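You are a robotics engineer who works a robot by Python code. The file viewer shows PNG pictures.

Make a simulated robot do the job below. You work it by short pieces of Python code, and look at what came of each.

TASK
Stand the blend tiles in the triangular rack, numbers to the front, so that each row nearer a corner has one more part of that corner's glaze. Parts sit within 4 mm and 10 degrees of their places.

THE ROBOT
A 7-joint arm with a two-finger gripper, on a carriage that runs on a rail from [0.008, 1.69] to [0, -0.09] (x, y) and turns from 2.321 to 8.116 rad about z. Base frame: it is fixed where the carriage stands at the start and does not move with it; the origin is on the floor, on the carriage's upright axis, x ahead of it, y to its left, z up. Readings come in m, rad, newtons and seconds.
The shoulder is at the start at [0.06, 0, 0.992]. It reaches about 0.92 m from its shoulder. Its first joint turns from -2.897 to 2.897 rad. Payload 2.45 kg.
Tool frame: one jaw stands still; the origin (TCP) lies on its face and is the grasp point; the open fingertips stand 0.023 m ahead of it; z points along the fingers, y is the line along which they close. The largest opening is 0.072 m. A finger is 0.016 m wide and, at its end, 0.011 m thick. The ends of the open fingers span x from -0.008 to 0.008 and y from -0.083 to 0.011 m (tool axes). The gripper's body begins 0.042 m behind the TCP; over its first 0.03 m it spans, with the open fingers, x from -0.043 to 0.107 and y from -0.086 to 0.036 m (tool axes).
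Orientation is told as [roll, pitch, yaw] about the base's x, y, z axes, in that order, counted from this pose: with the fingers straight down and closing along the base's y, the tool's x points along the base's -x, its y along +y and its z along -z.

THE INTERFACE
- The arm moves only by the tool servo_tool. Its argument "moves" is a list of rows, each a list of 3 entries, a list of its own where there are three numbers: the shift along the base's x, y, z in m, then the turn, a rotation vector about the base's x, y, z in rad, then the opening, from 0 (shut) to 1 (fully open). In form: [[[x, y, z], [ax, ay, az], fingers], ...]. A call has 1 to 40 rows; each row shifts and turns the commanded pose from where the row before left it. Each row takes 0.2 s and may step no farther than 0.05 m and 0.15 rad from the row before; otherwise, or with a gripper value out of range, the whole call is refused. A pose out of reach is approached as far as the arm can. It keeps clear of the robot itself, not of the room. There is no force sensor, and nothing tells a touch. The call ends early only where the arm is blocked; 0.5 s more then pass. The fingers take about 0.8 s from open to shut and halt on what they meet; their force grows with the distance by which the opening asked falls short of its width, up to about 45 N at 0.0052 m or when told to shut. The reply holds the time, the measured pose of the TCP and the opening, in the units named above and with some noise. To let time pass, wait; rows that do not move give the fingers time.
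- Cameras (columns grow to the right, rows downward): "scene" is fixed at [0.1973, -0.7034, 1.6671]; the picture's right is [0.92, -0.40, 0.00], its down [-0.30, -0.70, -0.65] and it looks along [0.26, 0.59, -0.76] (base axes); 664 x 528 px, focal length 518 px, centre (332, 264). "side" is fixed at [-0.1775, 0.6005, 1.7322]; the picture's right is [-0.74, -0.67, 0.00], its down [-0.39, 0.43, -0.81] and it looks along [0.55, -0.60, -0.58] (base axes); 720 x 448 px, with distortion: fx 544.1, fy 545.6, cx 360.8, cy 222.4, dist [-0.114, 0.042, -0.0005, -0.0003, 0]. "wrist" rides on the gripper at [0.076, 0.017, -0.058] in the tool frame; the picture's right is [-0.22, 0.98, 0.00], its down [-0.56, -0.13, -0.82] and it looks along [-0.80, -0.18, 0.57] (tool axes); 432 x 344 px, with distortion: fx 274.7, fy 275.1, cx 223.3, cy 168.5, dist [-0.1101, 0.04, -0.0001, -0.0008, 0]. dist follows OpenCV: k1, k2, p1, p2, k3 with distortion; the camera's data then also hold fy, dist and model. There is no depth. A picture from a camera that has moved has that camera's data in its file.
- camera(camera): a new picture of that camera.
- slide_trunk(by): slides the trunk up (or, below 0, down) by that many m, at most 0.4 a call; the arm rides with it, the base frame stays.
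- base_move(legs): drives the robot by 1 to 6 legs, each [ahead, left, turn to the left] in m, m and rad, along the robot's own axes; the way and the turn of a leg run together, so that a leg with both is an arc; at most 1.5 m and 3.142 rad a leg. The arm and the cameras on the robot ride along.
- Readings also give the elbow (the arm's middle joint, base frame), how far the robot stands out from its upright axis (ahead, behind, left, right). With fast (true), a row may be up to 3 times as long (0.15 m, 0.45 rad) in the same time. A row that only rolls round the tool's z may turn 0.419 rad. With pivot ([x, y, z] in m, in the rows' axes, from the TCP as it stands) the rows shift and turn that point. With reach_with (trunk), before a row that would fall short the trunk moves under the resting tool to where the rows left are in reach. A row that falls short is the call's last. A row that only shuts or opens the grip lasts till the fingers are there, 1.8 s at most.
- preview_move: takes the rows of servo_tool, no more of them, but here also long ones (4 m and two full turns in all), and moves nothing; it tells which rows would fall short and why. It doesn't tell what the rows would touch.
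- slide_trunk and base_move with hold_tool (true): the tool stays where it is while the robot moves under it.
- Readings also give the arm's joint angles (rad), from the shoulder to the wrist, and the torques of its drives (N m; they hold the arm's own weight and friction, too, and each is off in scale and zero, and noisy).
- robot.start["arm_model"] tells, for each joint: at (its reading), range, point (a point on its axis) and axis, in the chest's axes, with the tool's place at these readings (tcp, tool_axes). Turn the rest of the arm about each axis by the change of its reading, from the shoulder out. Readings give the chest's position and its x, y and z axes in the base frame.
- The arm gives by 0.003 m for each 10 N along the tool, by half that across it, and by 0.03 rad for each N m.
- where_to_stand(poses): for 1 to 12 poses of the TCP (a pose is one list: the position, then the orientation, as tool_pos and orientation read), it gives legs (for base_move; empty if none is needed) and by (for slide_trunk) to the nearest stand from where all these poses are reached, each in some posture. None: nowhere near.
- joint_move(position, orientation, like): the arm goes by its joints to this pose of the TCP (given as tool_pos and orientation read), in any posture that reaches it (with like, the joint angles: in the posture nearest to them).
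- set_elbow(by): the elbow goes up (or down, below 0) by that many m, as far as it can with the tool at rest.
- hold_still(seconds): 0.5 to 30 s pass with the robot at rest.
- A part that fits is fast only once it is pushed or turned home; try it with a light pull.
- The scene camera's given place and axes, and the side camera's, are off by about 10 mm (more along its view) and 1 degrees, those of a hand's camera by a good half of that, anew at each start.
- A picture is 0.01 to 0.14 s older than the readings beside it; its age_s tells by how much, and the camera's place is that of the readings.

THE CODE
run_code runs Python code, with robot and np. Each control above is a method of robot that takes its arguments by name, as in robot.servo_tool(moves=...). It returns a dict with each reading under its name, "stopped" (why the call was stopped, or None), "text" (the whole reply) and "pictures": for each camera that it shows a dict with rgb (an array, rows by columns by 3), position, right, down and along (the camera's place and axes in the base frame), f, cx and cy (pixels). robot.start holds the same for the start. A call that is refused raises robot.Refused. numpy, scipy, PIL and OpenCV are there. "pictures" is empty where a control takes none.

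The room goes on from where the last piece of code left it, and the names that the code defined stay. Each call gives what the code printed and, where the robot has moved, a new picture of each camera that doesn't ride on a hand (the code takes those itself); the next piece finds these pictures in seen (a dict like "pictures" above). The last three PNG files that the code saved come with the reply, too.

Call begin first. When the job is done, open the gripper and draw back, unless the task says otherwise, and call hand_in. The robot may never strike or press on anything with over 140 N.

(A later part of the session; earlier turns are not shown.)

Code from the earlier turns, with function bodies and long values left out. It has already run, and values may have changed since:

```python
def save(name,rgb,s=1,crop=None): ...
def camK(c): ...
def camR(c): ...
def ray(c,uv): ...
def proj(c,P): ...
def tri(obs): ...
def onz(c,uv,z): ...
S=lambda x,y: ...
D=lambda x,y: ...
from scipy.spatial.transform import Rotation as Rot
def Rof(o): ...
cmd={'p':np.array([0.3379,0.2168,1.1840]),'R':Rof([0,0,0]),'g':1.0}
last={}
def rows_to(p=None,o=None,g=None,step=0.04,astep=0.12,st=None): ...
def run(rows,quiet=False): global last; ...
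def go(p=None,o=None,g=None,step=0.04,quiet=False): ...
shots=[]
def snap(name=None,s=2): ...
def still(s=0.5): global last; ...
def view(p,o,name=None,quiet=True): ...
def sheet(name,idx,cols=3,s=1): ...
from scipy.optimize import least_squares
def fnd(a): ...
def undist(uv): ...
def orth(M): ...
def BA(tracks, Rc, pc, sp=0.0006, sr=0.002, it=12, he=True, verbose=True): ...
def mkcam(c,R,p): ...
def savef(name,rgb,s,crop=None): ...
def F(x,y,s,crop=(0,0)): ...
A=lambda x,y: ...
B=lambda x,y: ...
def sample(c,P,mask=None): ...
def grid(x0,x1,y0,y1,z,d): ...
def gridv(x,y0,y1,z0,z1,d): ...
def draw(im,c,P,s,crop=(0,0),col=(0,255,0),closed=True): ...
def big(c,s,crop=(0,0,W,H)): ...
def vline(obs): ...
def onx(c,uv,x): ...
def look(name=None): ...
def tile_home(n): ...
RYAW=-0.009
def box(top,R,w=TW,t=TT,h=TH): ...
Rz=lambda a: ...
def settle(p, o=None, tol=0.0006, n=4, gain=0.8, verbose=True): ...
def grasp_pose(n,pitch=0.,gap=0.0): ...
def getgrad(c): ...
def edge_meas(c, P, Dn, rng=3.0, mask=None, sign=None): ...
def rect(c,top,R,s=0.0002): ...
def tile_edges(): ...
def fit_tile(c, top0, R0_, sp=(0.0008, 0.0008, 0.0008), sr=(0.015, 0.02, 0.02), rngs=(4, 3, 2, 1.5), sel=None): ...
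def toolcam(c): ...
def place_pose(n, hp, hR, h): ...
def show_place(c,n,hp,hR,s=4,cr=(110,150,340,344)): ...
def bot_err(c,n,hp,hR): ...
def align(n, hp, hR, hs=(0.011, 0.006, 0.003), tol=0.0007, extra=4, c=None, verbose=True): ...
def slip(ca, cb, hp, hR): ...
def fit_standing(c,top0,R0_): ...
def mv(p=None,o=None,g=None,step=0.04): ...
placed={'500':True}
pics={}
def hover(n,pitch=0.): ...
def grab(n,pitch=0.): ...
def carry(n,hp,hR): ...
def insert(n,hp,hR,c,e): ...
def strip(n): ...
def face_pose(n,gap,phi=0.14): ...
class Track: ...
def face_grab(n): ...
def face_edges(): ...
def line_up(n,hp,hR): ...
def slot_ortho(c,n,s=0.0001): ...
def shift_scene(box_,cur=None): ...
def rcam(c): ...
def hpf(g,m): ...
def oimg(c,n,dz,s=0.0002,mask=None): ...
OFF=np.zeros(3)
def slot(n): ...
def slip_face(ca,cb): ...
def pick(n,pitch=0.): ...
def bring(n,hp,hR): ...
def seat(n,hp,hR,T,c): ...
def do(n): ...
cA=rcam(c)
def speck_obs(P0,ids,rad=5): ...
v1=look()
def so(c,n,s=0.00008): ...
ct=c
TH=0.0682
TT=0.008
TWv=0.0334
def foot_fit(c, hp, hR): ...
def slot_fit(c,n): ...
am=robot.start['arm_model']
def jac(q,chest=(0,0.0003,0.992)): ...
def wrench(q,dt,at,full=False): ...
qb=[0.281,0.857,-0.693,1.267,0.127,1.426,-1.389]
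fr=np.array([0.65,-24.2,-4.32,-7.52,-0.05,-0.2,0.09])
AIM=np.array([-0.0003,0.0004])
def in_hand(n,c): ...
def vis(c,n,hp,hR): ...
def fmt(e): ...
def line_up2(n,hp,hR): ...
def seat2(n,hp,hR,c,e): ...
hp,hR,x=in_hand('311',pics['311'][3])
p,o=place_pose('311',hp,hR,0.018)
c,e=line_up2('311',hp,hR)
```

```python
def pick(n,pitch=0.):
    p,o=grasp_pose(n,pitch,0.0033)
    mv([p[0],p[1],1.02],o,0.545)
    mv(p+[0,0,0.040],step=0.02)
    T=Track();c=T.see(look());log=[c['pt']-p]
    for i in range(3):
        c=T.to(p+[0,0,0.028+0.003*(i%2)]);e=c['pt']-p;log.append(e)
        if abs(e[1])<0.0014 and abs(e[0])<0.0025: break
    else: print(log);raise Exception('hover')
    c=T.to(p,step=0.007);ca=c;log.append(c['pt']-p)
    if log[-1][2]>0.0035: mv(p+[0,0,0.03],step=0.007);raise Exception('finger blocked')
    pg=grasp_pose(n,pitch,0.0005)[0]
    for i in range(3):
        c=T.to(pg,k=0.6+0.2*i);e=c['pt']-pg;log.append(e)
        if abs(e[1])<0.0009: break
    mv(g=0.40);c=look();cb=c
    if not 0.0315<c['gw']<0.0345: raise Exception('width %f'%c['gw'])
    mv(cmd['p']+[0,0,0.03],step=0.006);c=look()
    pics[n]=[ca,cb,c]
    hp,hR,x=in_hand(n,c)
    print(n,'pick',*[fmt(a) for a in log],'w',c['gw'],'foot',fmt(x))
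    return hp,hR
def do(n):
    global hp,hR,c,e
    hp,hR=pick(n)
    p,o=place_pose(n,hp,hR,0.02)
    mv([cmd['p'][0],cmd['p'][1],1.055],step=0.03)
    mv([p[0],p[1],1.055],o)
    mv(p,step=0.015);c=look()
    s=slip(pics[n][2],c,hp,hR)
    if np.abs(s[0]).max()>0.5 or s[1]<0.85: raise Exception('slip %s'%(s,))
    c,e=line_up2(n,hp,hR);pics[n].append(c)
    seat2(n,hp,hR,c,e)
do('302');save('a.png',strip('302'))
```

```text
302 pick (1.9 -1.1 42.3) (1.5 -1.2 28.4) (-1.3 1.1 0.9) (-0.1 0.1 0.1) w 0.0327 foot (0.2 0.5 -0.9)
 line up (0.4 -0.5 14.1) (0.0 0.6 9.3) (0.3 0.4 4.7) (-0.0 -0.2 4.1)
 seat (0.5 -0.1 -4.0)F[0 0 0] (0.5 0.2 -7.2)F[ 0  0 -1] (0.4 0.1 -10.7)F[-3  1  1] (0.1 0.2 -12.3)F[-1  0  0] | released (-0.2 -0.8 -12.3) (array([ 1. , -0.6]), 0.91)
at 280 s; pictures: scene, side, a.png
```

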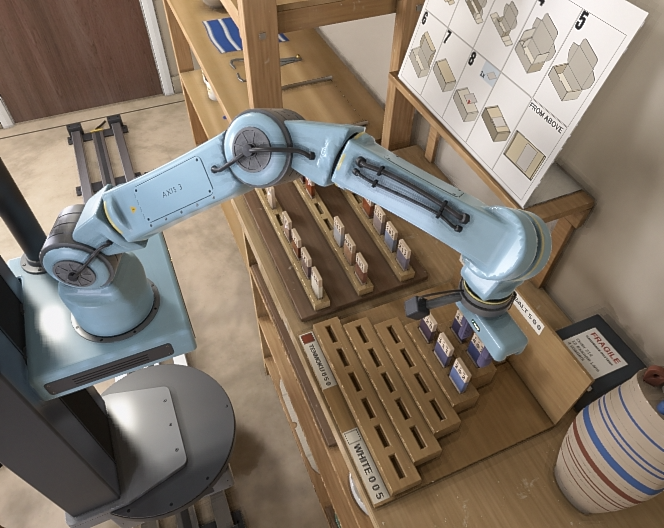

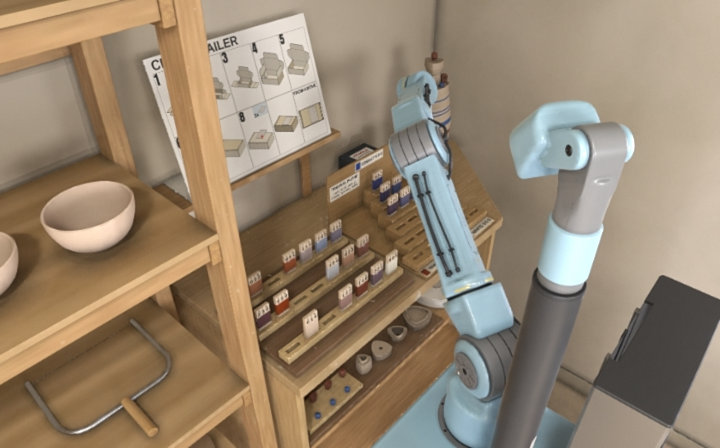

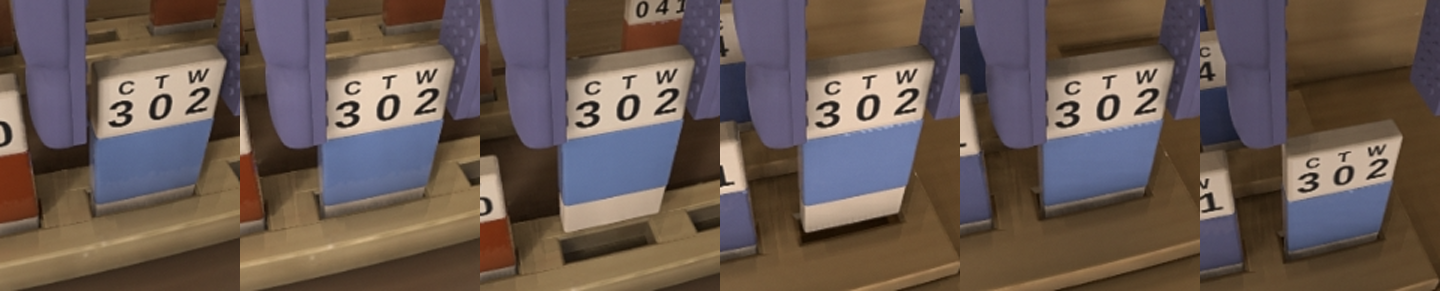

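```python
p,o=face_pose('230',0.005)
mv([0.52,-0.12,1.04],[0,0,0])
mv([0.51,0.04,1.02],o,0.3)
mv([p[0],0.11,1.0],step=0.02)
rel,Rrel=face_grab('230')
mv(cmd['p']+[0,0,0.03],step=0.006);c5=look()
mv([cmd['p'][0],cmd['p'][1],1.03],step=0.03)
mv([0.50,0.03,1.05]);c6=look()
hp=rel.copy();hp[1]=-0.0024;hR=Rrel
ims=[]
for cc in(pics['230'][0],pics['230'][2]):
    cr=(170,150,270,344);im=big(cc,3.5,cr)
    for P in box(tile_home('230'),Rz(-0.003),t=0.008,h=0.056): draw(im,cc,P,3.5,cr)
    ims.append(im)
for cc in(c5,c6):
    im=big(cc,3.5,cr)
    for P in box(hp,hR,t=0.008,h=TH): draw(im,toolcam(cc),P,3.5,cr)
    ims.append(im)
save('a.png',np.hstack(ims));print(c6['gw'])
```

```text
[ 0.3 -0.  29.9]
[ 1.2 -1.5  2.3]
[1.6 0.2 1.3]
[ 0.1 -0.1  0.9]
w 0.008
[-0.0013 -0.0028  0.005 ]
0.008
at 299 s; pictures: scene, side, a.png
```

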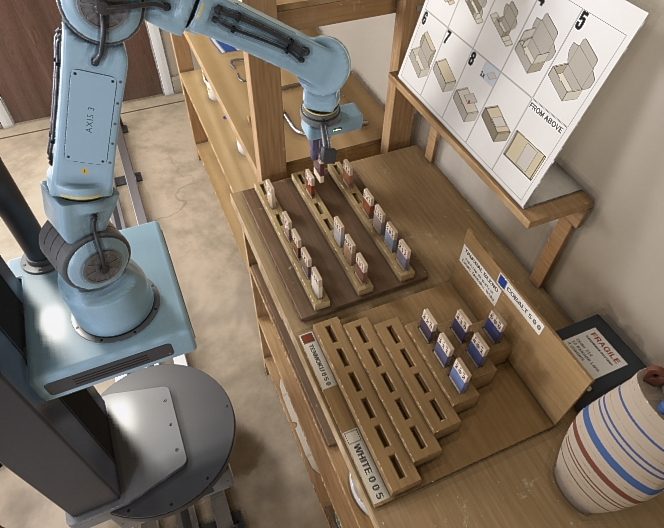

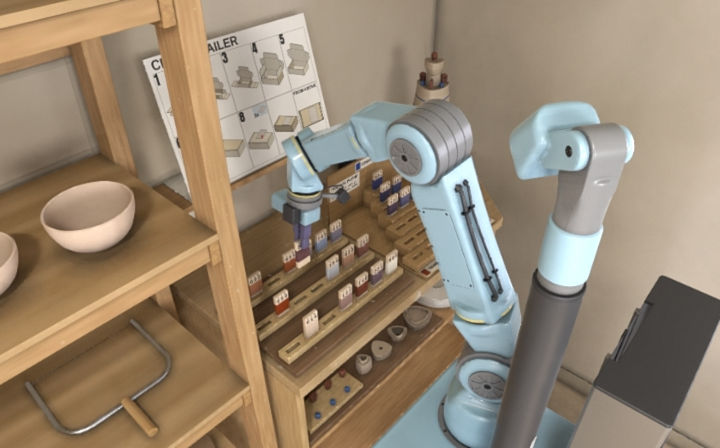

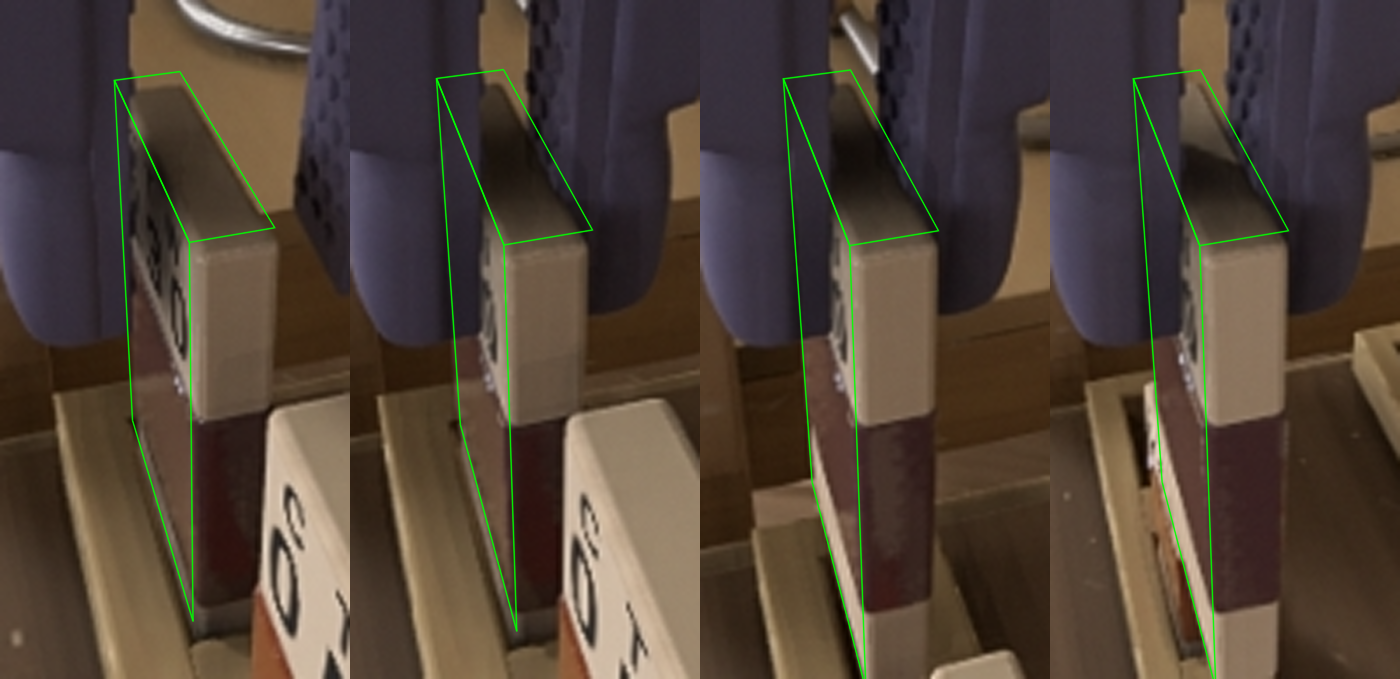

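```python
OFF0=OFF.copy();OFF[:]=[-0.0017,0.0,0.0014]
n='230'
p,o=place_pose(n,hp,hR,0.02)
st={k:np.copy(v) for k,v in cmd.items()}
txt=robot.preview_move(moves=rows_to([p[0],p[1],1.055],o,st=st)+rows_to(p-[0,0,0.035],st=st))['text'];print(txt)
assert 'every row' in txt
mv([p[0],p[1],1.055],o);mv(p,step=0.015)
T,c,e=line_up(n,hp,hR);print(last['joint angles'])
save('a.png',show_place(c,n,hp,hR,4,(100,150,340,344)))
```

```text
every row is in reach
 line up [ 0.9 -0.3 20.3] [-0.  -0.3 14.2] [-0.1 -0.5  9.1] [-0.1 -0.   6.2]
[0.452, 0.635, -0.304, 1.56, -0.031, 1.283, -2.787]
at 307 s; pictures: scene, side, a.png
```

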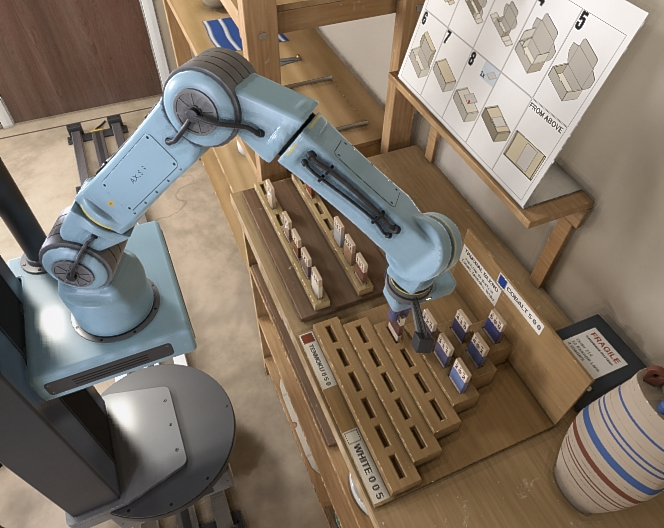

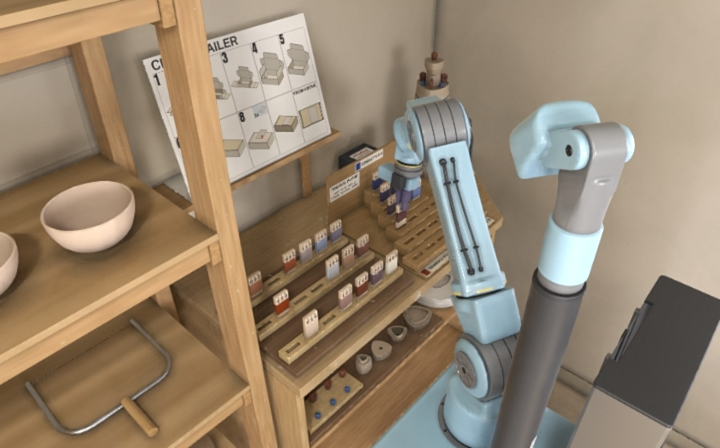

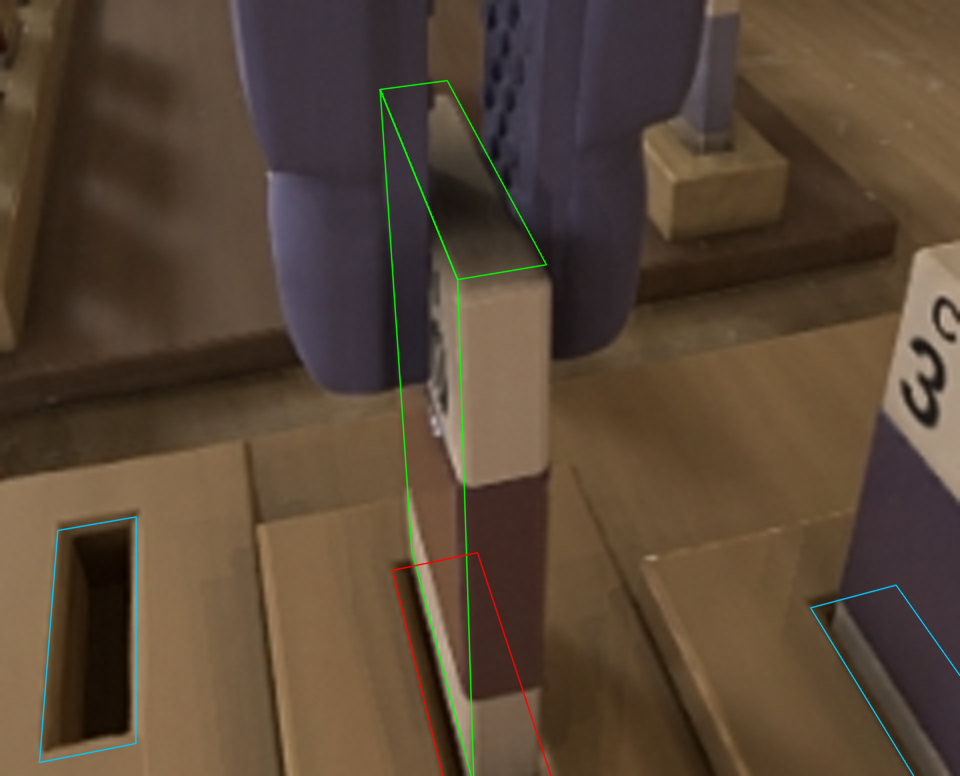

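```python
c=T.to(place_pose(n,hp,hR,0.002)[0]);e=bot_err(c,n,hp,hR);print(fmt(e))
c0=c;tq0=np.array(last['joint torques']);z0=place_pose(n,hp,hR,0.)[0][2];xy=cmd['p'][:2]-0.4*e[:2]
def probe():
    c=look();e=bot_err(c,n,hp,hR);F=wrench(c['q'],np.array(last['joint torques'])-tq0,slot(n))[0];print(fmt(e),np.round(F,1),slip_face(c0,c));return c,e,F
ok=False
for i in range(5):
    mv(np.r_[xy,z0-0.0045],step=0.002);c,e,F=probe()
    if e[2]<-0.0024 and F[2]<6: ok=True;break
    if F[2]<3.5:
        mv(np.r_[xy,z0-0.0065],step=0.002);c,e,F=probe()
        if e[2]<-0.003: ok=True;break
    d=F[:2]/max(np.linalg.norm(F[:2]),1.)*0.0008;xy=xy+d
    mv(np.r_[xy,z0+0.001],step=0.003)
if ok:
    for h in(-0.009,-0.0125,-0.014):
        xy=xy+np.clip(0.00015*F[:2]*(np.abs(F[:2])>2),-0.001,0.001)
        mv(np.r_[xy,z0+h],step=0.003);c,e,F=probe()
        if e[2]<-0.0112 or F[2]>10: break
save('a.png',big(c,4,(150,170,290,344)))
```

```text
(0.3 0.5 3.4)
(0.1 -1.2 -2.1) [-0.1 -0.   0.1] [0. 0. 0. 0.]
(1.1 -0.9 -3.6) [-1.4 -0.1 -0. ] [0. 0. 0. 0.]
(-0.4 0.6 -7.4) [-0.3 -0.   0.2] [0. 0. 0. 0.]
(-0.6 -0.4 -10.4) [ 0.1 -0.1 -0.6] [ 0.  -0.3  0.   0. ]
(0.8 0.1 -12.8) [ 0.2 -0.  -0.5] [ 0.  -0.3  0.   0. ]
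at 314 s; pictures: scene, side, a.png
```

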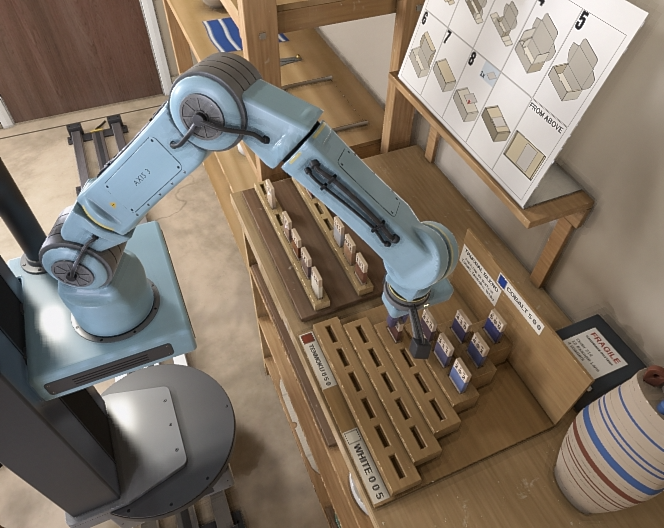

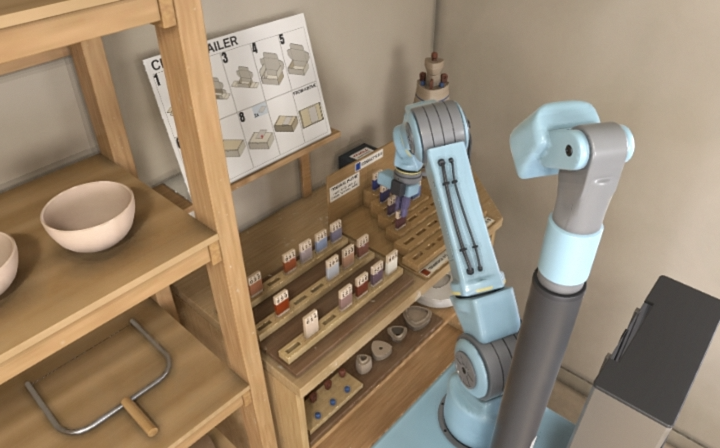

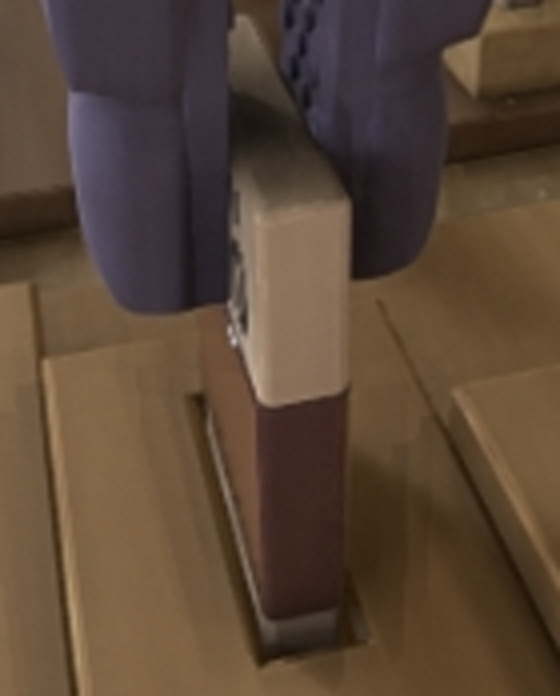

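```python
mv(g=0.25);still()
run(rows_to(cmd['p']+[-0.003,0,0])+rows_to(cmd['p']+[0,0,0.03],step=0.007),quiet=True)
placed['230']=True;OFF[:]=OFF0
mv([cmd['p'][0],cmd['p'][1],1.03])
mv([0.46,-0.26,1.03],[0,0,0],0.545)
do('221');save('a.png',strip('221'))
```

```text
221 pick (1.4 -1.9 43.2) (-1.2 -1.0 30.8) (1.3 -0.8 1.4) (1.1 0.5 2.8) w 0.033 foot (1.8 0.1 -18.5)
 line up (2.4 0.3 17.0) (-0.1 -0.9 12.0) (0.9 -0.6 7.0) (-0.3 -0.1 5.2)
 seat (-0.1 0.1 -2.3)F[0 0 0] (-0.3 0.5 -3.2)F[2 0 1] (0.2 0.2 -6.0)F[1 0 0] (-0.5 0.3 -10.0)F[1 1 0] (0.0 -0.3 -12.2)F[2 0 1] | released (0.0 -0.3 -12.2) (array([0.6, 1. ]), 0.97)
at 351 s; pictures: scene, side, a.png
```

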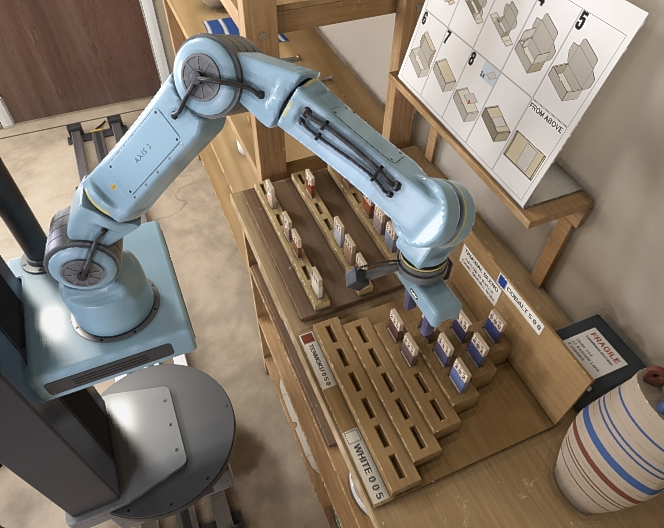

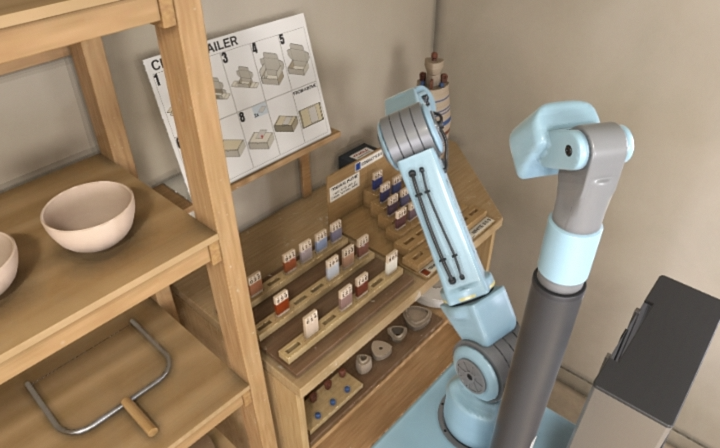

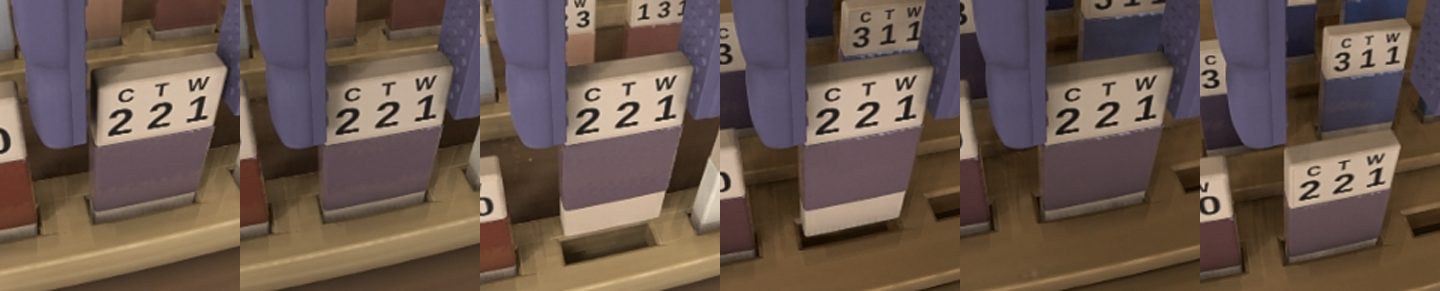

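```python
for n in('212','203'): do(n)
save('a.png',np.vstack([strip(n) for n in('212','203')]))
```

```text
212 pick (-0.0 -1.6 42.5) (-0.4 -1.4 28.7) (-0.1 0.2 2.8) (1.1 0.1 1.5) w 0.0329 foot (0.3 0.2 -1.2)
 line up (1.3 -2.3 16.3) (-0.1 -0.4 11.9) (0.3 -0.6 5.8) (0.3 -0.2 4.0)
(-0.1 0.9 -3.3)F[0 0 0] (-0.5 -0.2 -7.8)F[0 1 0] (-0.3 -0.2 -10.0)F[0 0 0] (-0.5 -0.0 -11.1)F[0 0 0]
Traceback (most recent call last):
  File "code56", line 2, in <module>
    for n in('212','203'): do(n)
                           ~~^^^
  File "code51", line 34, in do
    seat2(n,hp,hR,c,e)
    ~~~~~^^^^^^^^^^^^^
  File "code50", line 55, in seat2
    else: print(*log);raise Exception('not deep')
                      ^^^^^^^^^^^^^^^^^^^^^^^^^^^
Exception: not deep
at 376 s; pictures: scene, side
```

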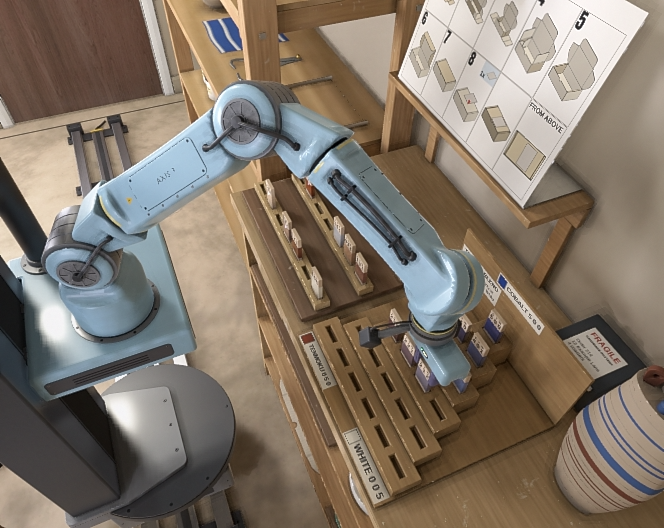

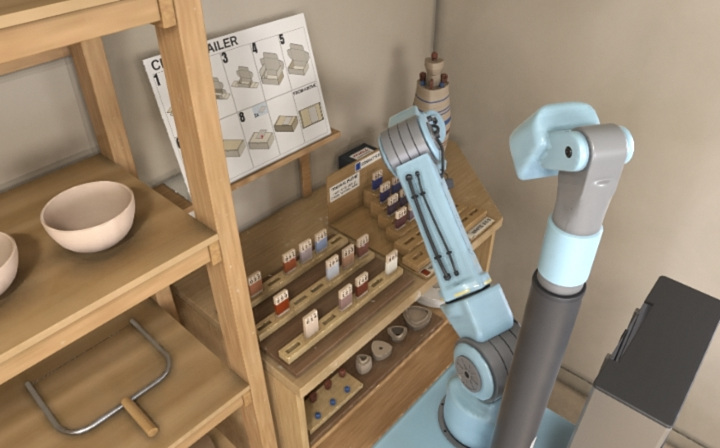

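```python
def errs(k): return np.array([rcam(s)['pt']-s['cmd']['p'] for s in shots[-k:]])
E=errs(120);print([np.round(E[i:i+20].mean(0)*1e3,1) for i in range(0,120,20)])
m=errs(36).mean(0);print(m)
cmd['p']=cmd['p']+[0,0,m[2]]
def release(n):
    c=look();pics[n].append(c);c0=c
    mv(g=0.535);c=look();s=slip(c0,c,hp,hR);e=bot_err(c,n,hp,hR);print(' released',fmt(e),s)
    run(rows_to(cmd['p']+[0,0.001,0])+rows_to(cmd['p']+[0,0,0.028],step=0.007),quiet=True)
    c=look();pics[n].append(c);placed[n]=True
    mv([cmd['p'][0],cmd['p'][1],1.03])
mv(cmd['p']+[0,0,-0.001]);release('212')
do('203')
save('a.png',np.vstack([strip(n) for n in('212','203')]))
```

```text
[array([ 0.1, -0.5,  0.5]), array([ 1.4, -0.6,  1. ]), array([ 1.1, -1. ,  1. ]), array([ 1.2, -0.4,  1.4]), array([ 0.9, -0.6,  2.6]), array([ 0.5, -0.8,  2.2])]
[ 0.0007 -0.0007  0.0024]
 released (0.6 0.8 -12.5) (array([0.6, 0. ]), 0.98)
203 pick (1.3 -0.7 38.3) (1.5 -0.7 28.3) (-0.2 0.1 -0.4) (0.6 -1.0 0.3) (-1.1 0.1 -0.3) w 0.0327 foot (0.2 0.3 15.8)
 line up (1.6 -1.7 13.1) (0.3 -0.7 7.9) (0.3 -0.4 5.0) (0.5 -0.5 1.6)
 seat (-0.7 -0.3 -4.3)F[0 0 0] (-0.9 0.1 -9.8)F[1 1 0] (-0.9 0.5 -13.2)F[1 0 0] | released (-1.0 0.2 -13.1) (array([ 0.6, -0.6]), 0.91)
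at 411 s; pictures: scene, side, a.png
```

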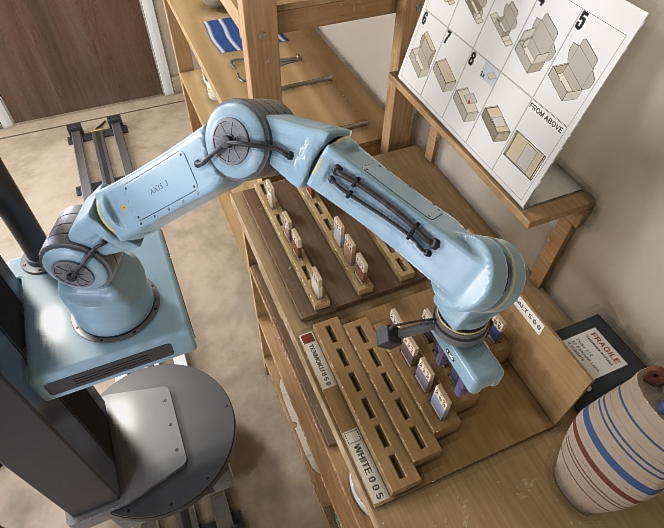

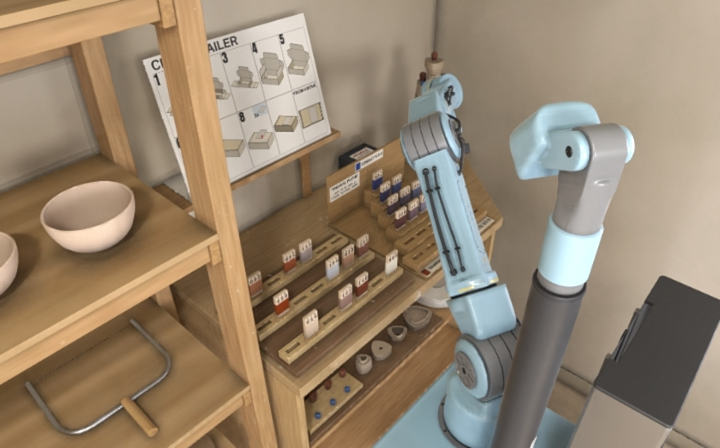

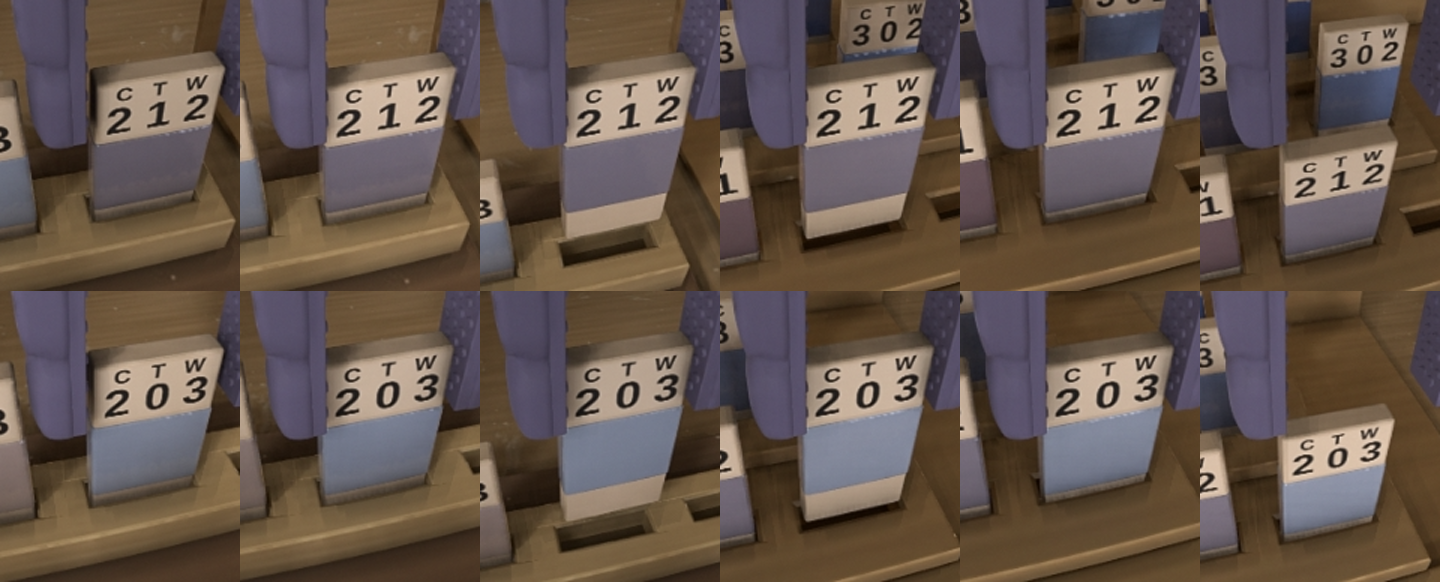

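```python
def do_sync(n):
    k=len(shots);do(n);m=errs(len(shots)-k).mean(0);cmd['p']=cmd['p']+0.7*m;print(' sync',fmt(m))
L=('140','131','122')
for n in L: do_sync(n)
save('a.png',np.vstack([strip(n) for n in L]))
```

```text
140 pick (-1.5 -1.2 38.7) (0.2 -0.6 26.7) (-0.2 -0.4 1.8) (0.1 0.8 0.3) w 0.0328 foot (-0.2 0.8 -2.0)
 line up (0.4 -1.1 12.2) (-1.1 -1.2 8.3) (-0.6 -1.4 5.0) (0.5 -0.6 1.3)
 seat (-0.1 0.5 -5.0)F[0 0 1] (-0.3 0.5 -9.6)F[-1  0 -1] (0.3 1.0 -11.3)F[-2  0  1] | released (1.6 0.5 -13.1) (array([1.4, 1. ]), 0.96)
 sync (-0.2 -0.9 -0.6)
131 pick (-3.2 0.1 39.5) (0.2 -0.1 27.3) (-0.8 0.3 -0.2) (-0.6 0.2 -0.8) w 0.0326 foot (0.1 0.4 -4.8)
 line up (0.9 -0.2 13.4) (-0.6 -0.6 8.8) (-1.0 -0.8 6.4) (0.4 -1.3 2.1) (-0.2 -0.9 4.7) (0.1 -0.3 2.2)
 seat (0.1 0.6 -4.3)F[ 0  0 -1] (-0.3 1.1 -8.2)F[0 0 0] (0.1 1.4 -12.7)F[1 0 1] | released (0.1 1.4 -12.7) (array([ 0.6, -0.2]), 0.98)
 sync (-0.6 -0.3 -0.3)
122 pick (-1.1 -2.0 38.7) (-1.5 -1.5 26.3) (0.2 -0.7 29.1) (1.4 1.3 1.4) (1.2 0.2 0.5) w 0.0329 foot (0.8 0.3 3.3)
 line up (1.3 -0.9 12.7) (-0.2 -0.4 9.7) (0.0 -0.5 5.2) (0.4 0.3 2.3)
 seat (0.6 0.1 -3.9)F[0 0 0] (1.0 1.2 -8.0)F[ 0  0 -1] (0.3 0.8 -13.3)F[0 0 0] | released (0.3 0.8 -13.3) (array([ 0.6, -0.2]), 0.98)
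 sync (0.3 -0.4 -0.4)
at 500 s; pictures: scene, side, a.png
```

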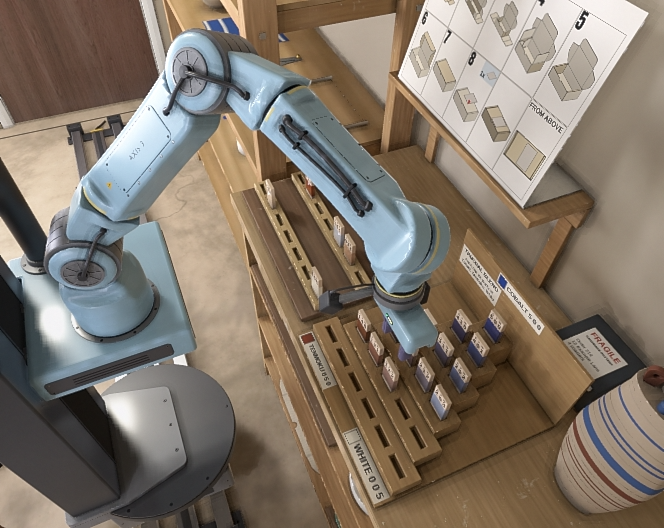

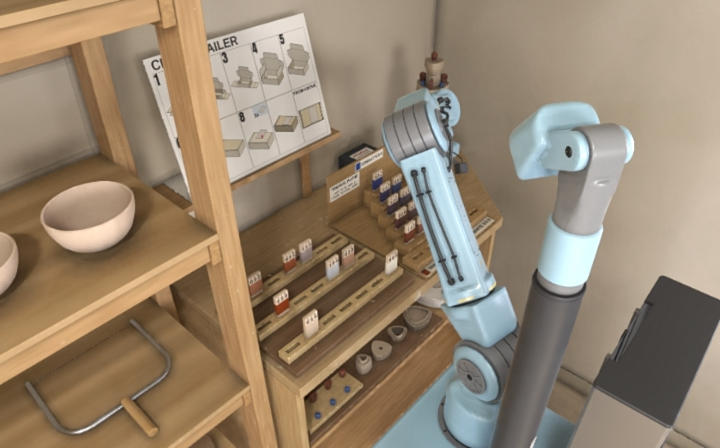

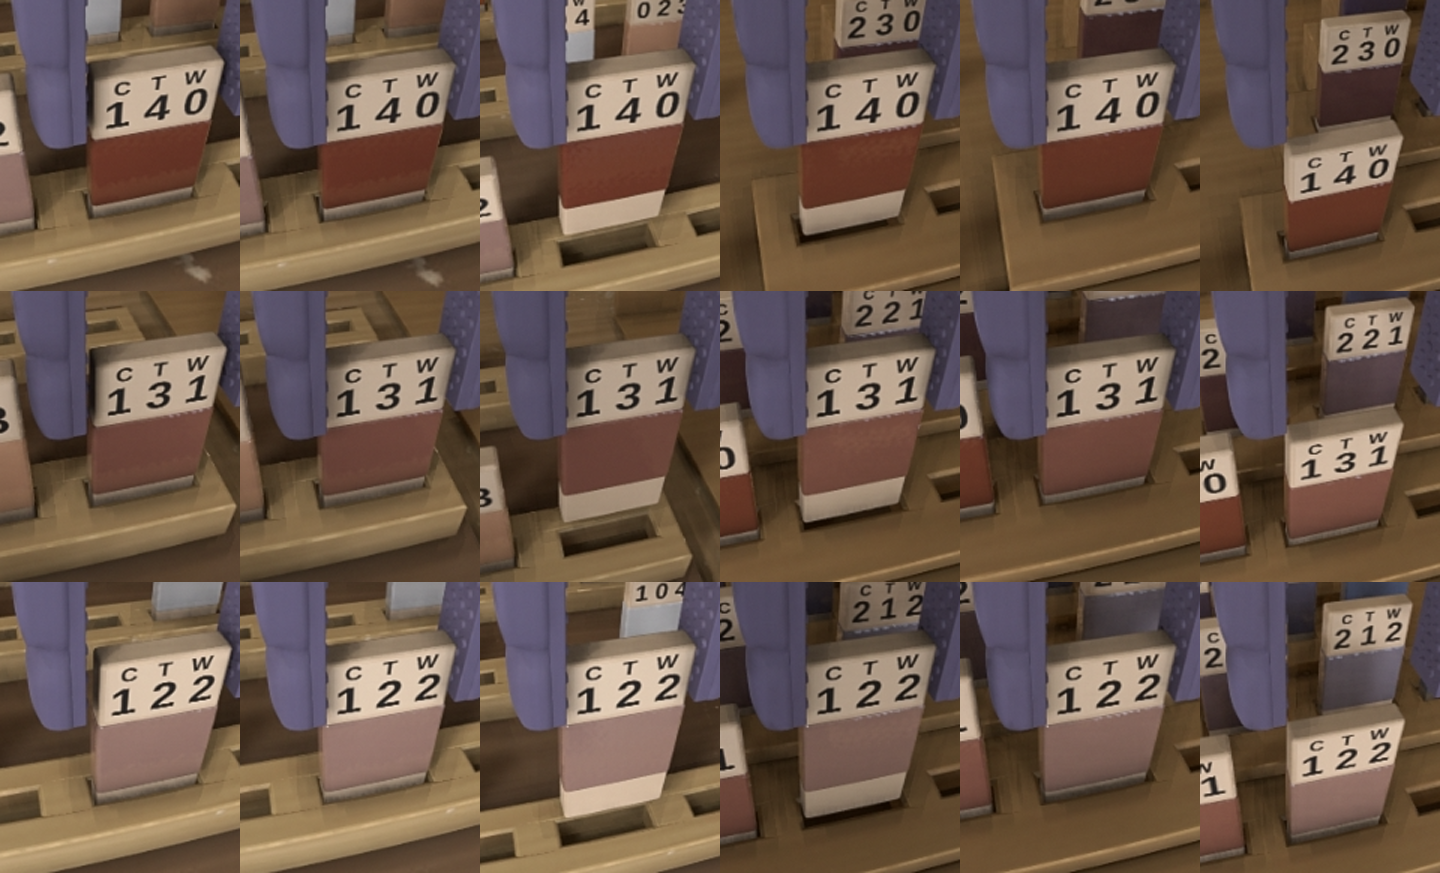

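```python
L=('113','104')
for n in L: do_sync(n)
save('a.png',np.vstack([strip(n) for n in L]))
```

```text
113 pick (-1.2 0.9 39.1) (-0.5 -0.8 27.0) (-1.5 0.4 0.7) (0.2 -0.6 0.4) w 0.0328 foot (0.9 1.1 -12.1)
 line up (-0.2 -0.7 13.4) (-0.4 -0.7 9.4) (-0.5 -0.2 5.2) (-0.6 -0.2 3.3)
 seat (-0.1 1.0 -4.2)F[0 0 0] (0.1 -0.5 -7.9)F[0 0 0] (-0.6 0.2 -12.1)F[0 0 0] | released (-0.6 0.3 -12.1) (array([0.8, 0.8]), 0.98)
 sync (-0.8 -0.1 0.0)
104 pick (-2.1 -1.9 40.0) (0.7 -0.6 28.1) (0.7 -0.5 0.3) (-1.0 0.2 -0.4) w 0.0328 foot (1.9 0.5 -7.3)
 line up (1.8 -1.3 13.7) (-0.8 -0.4 7.8) (-0.7 -0.7 4.9) (0.4 -1.1 2.0) (-0.6 -0.8 5.9) (1.2 -0.4 2.0) (-0.0 -0.0 5.5) (-1.1 -0.5 2.3) (-1.2 0.4 5.8) (0.5 -0.1 2.6)
 seat (0.4 0.2 -4.6)F[0 0 0] (1.1 0.9 -8.2)F[0 0 0] (0.7 0.1 -12.2)F[0 0 0] | released (0.8 0.1 -12.2) (array([0.6, 1.6]), 0.98)
 sync (0.0 -0.9 -0.3)
at 565 s; pictures: scene, side, a.png
```

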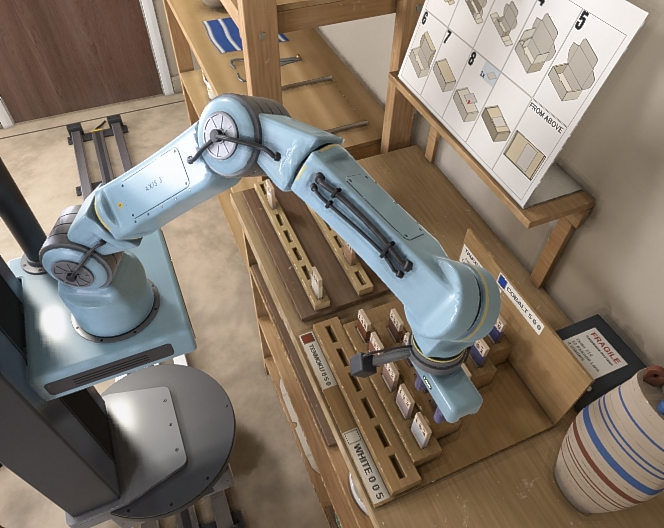

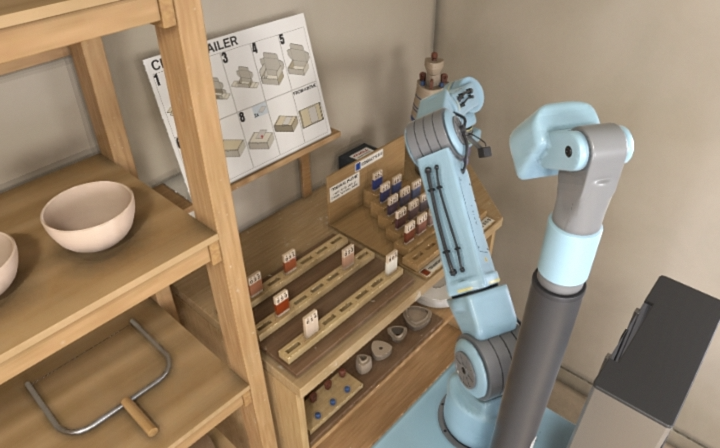

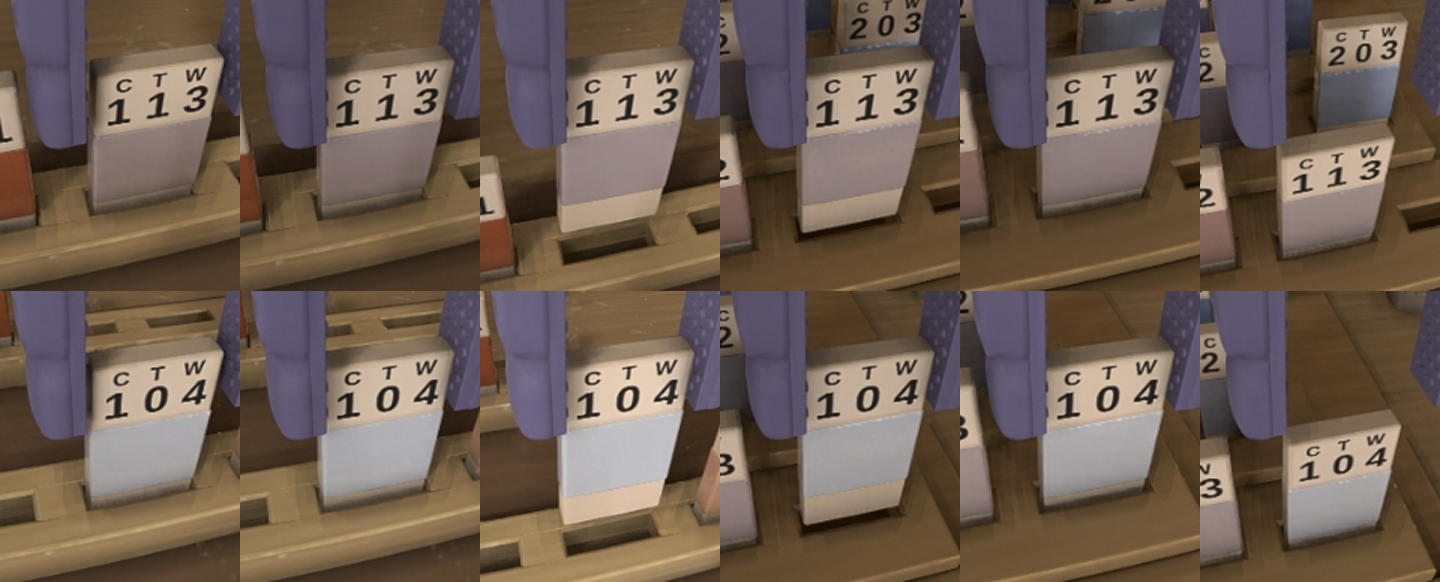

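```python
L=('050','041','032')
for n in L: do_sync(n)
save('a.png',np.vstack([strip(n) for n in L]))
```

```text
050 pick (1.2 1.3 40.2) (1.0 -0.4 27.7) (-0.9 -0.5 0.8) (-1.3 0.3 -0.6) w 0.0331 foot (-0.5 0.5 -7.9)
 line up (-0.4 -0.5 13.1) (0.4 -1.0 6.8) (0.1 -0.9 4.3) (0.0 -0.0 3.4)
 seat (0.2 0.5 -4.8)F[0 0 0] (-0.8 1.1 -10.0)F[0 0 0] (-0.3 1.3 -12.8)F[ 0  0 -1] | released (-0.3 1.4 -12.8) (array([0.6, 0.4]), 0.99)
 sync (-0.2 0.1 -0.6)
041 pick (1.7 0.3 38.0) (-0.3 -1.1 28.9) (0.2 -0.4 -1.1) (0.2 0.3 -1.3) w 0.0328 foot (0.1 0.2 4.0)
 line up (-0.4 -2.1 13.6) (1.4 0.2 7.9) (0.4 -0.3 3.5) (0.7 0.1 0.9) (-0.4 0.5 4.9)? (1.3 -0.2 1.3) (0.2 0.2 4.5) (-0.2 0.2 2.6)
 seat (-0.2 0.1 -3.2)F[0 0 0] (-0.7 1.0 -7.8)F[0 0 1] (0.1 -0.1 -11.9)F[0 1 0] | released (0.1 -0.1 -11.9) (array([0.6, 0.6]), 0.98)
 sync (0.6 -0.5 -0.8)
032 pick (0.5 -1.2 40.3) (-0.0 1.3 28.3) (-0.7 0.9 0.4) (0.4 0.3 1.3) w 0.0328 foot (1.0 0.2 -1.8)
 line up (0.7 0.4 13.2) (-0.1 -0.4 8.7) (-0.2 -0.3 6.0) (0.4 -0.1 2.6)
 seat (0.8 0.4 -2.9)F[ 0  0 -1] (0.6 0.7 -8.2)F[ 0  0 -1] (0.7 -0.1 -12.2)F[ 1  1 -1] | released (0.7 -0.1 -12.1) (array([0.8, 0.8]), 0.97)
 sync (0.2 0.3 0.4)
at 659 s; pictures: scene, side, a.png
```

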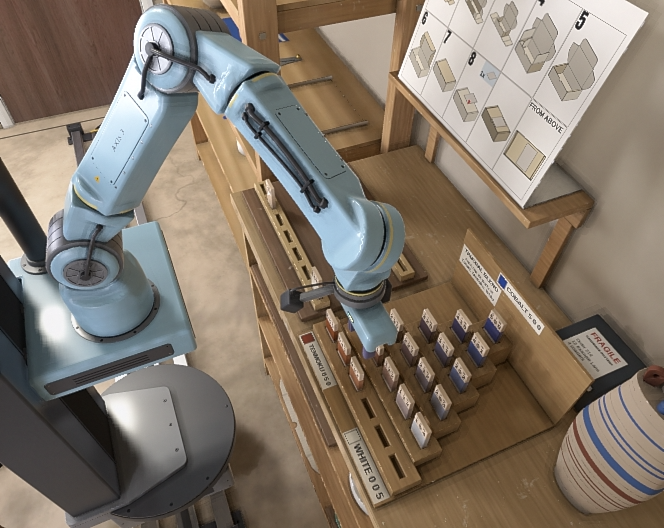

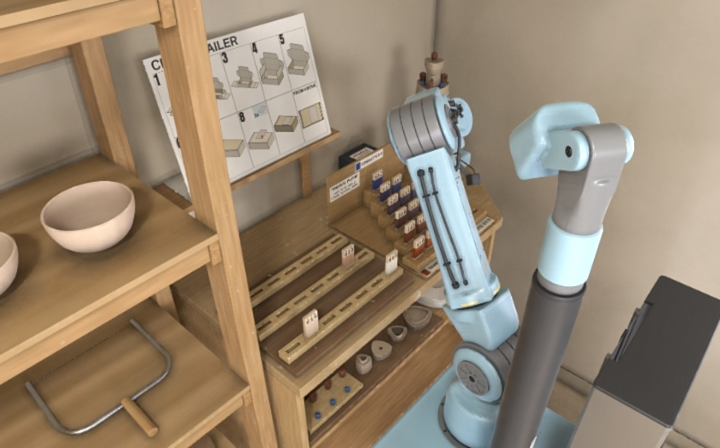

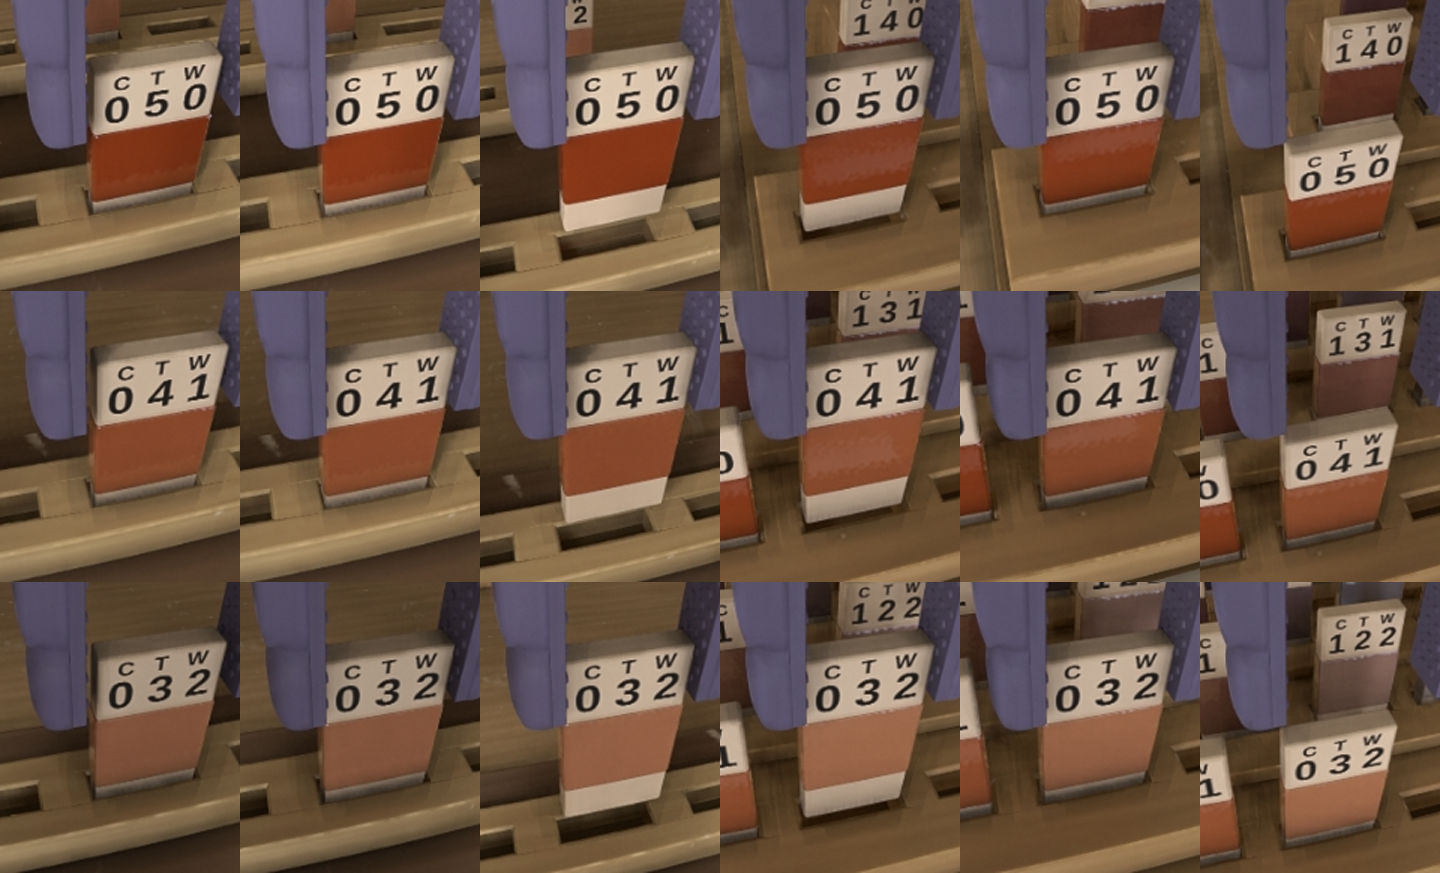

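```python
L=('023','014','005')
for n in L: do_sync(n)
save('a.png',np.vstack([strip(n) for n in L]))
```

```text
023 pick (1.7 -2.2 41.6) (1.8 0.3 27.6) (0.2 1.5 -1.0) (-1.0 0.2 -0.9) w 0.0328 foot (0.2 0.3 -2.8)
 line up (0.3 -1.2 13.8) (0.0 0.0 8.2) (0.1 -0.0 4.0) (0.2 -0.1 2.1)
 seat (1.7 -0.4 -4.3)F[-3  0  1] (0.1 0.2 -9.8)F[0 0 0] (1.1 0.4 -13.3)F[0 0 0] | released (1.1 0.6 -13.3) (array([ 0.6, -0.2]), 0.98)
 sync (0.7 -0.3 -0.5)
014 pick (-1.2 -1.0 39.9) (0.5 -1.0 28.2) (0.9 0.1 1.2) (0.5 -0.6 0.7) w 0.033 foot (-0.0 0.2 10.2)
 line up (-0.1 -3.0 15.4) (0.3 0.5 10.0) (0.7 -0.4 6.3) (0.4 -0.2 2.9)
 seat (0.7 0.5 -2.0)F[-1  2  0] (-0.3 -0.4 -5.6)F[1 2 0] (-0.4 -0.4 -9.6)F[0 3 1] (-0.4 1.4 -12.8)F[0 0 1] | released (-0.4 1.5 -12.8) (array([0.6, 0. ]), 0.98)
 sync (-0.1 -1.1 0.7)
[array([-0.0001, -0.0001,  0.0397]), array([ 0.0017, -0.002 ,  0.0294]), array([ 0.0012, -0.002 ,  0.0324]), array([ 0.    , -0.0019,  0.0301])]
Traceback (most recent call last):
  File "code61", line 3, in <module>
    for n in L: do_sync(n)
                ~~~~~~~^^^
  File "code58", line 3, in do_sync
    k=len(shots);do(n);m=errs(len(shots)-k).mean(0);cmd['p']=cmd['p']+0.7*m;print(' sync',fmt(m))
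                 ~~^^^
  File "code51", line 26, in do
    hp,hR=pick(n)
          ~~~~^^^
  File "code51", line 10, in pick
    else: print(log);raise Exception('hover')
                     ^^^^^^^^^^^^^^^^^^^^^^^^
Exception: hover
at 725 s; pictures: scene, side
```

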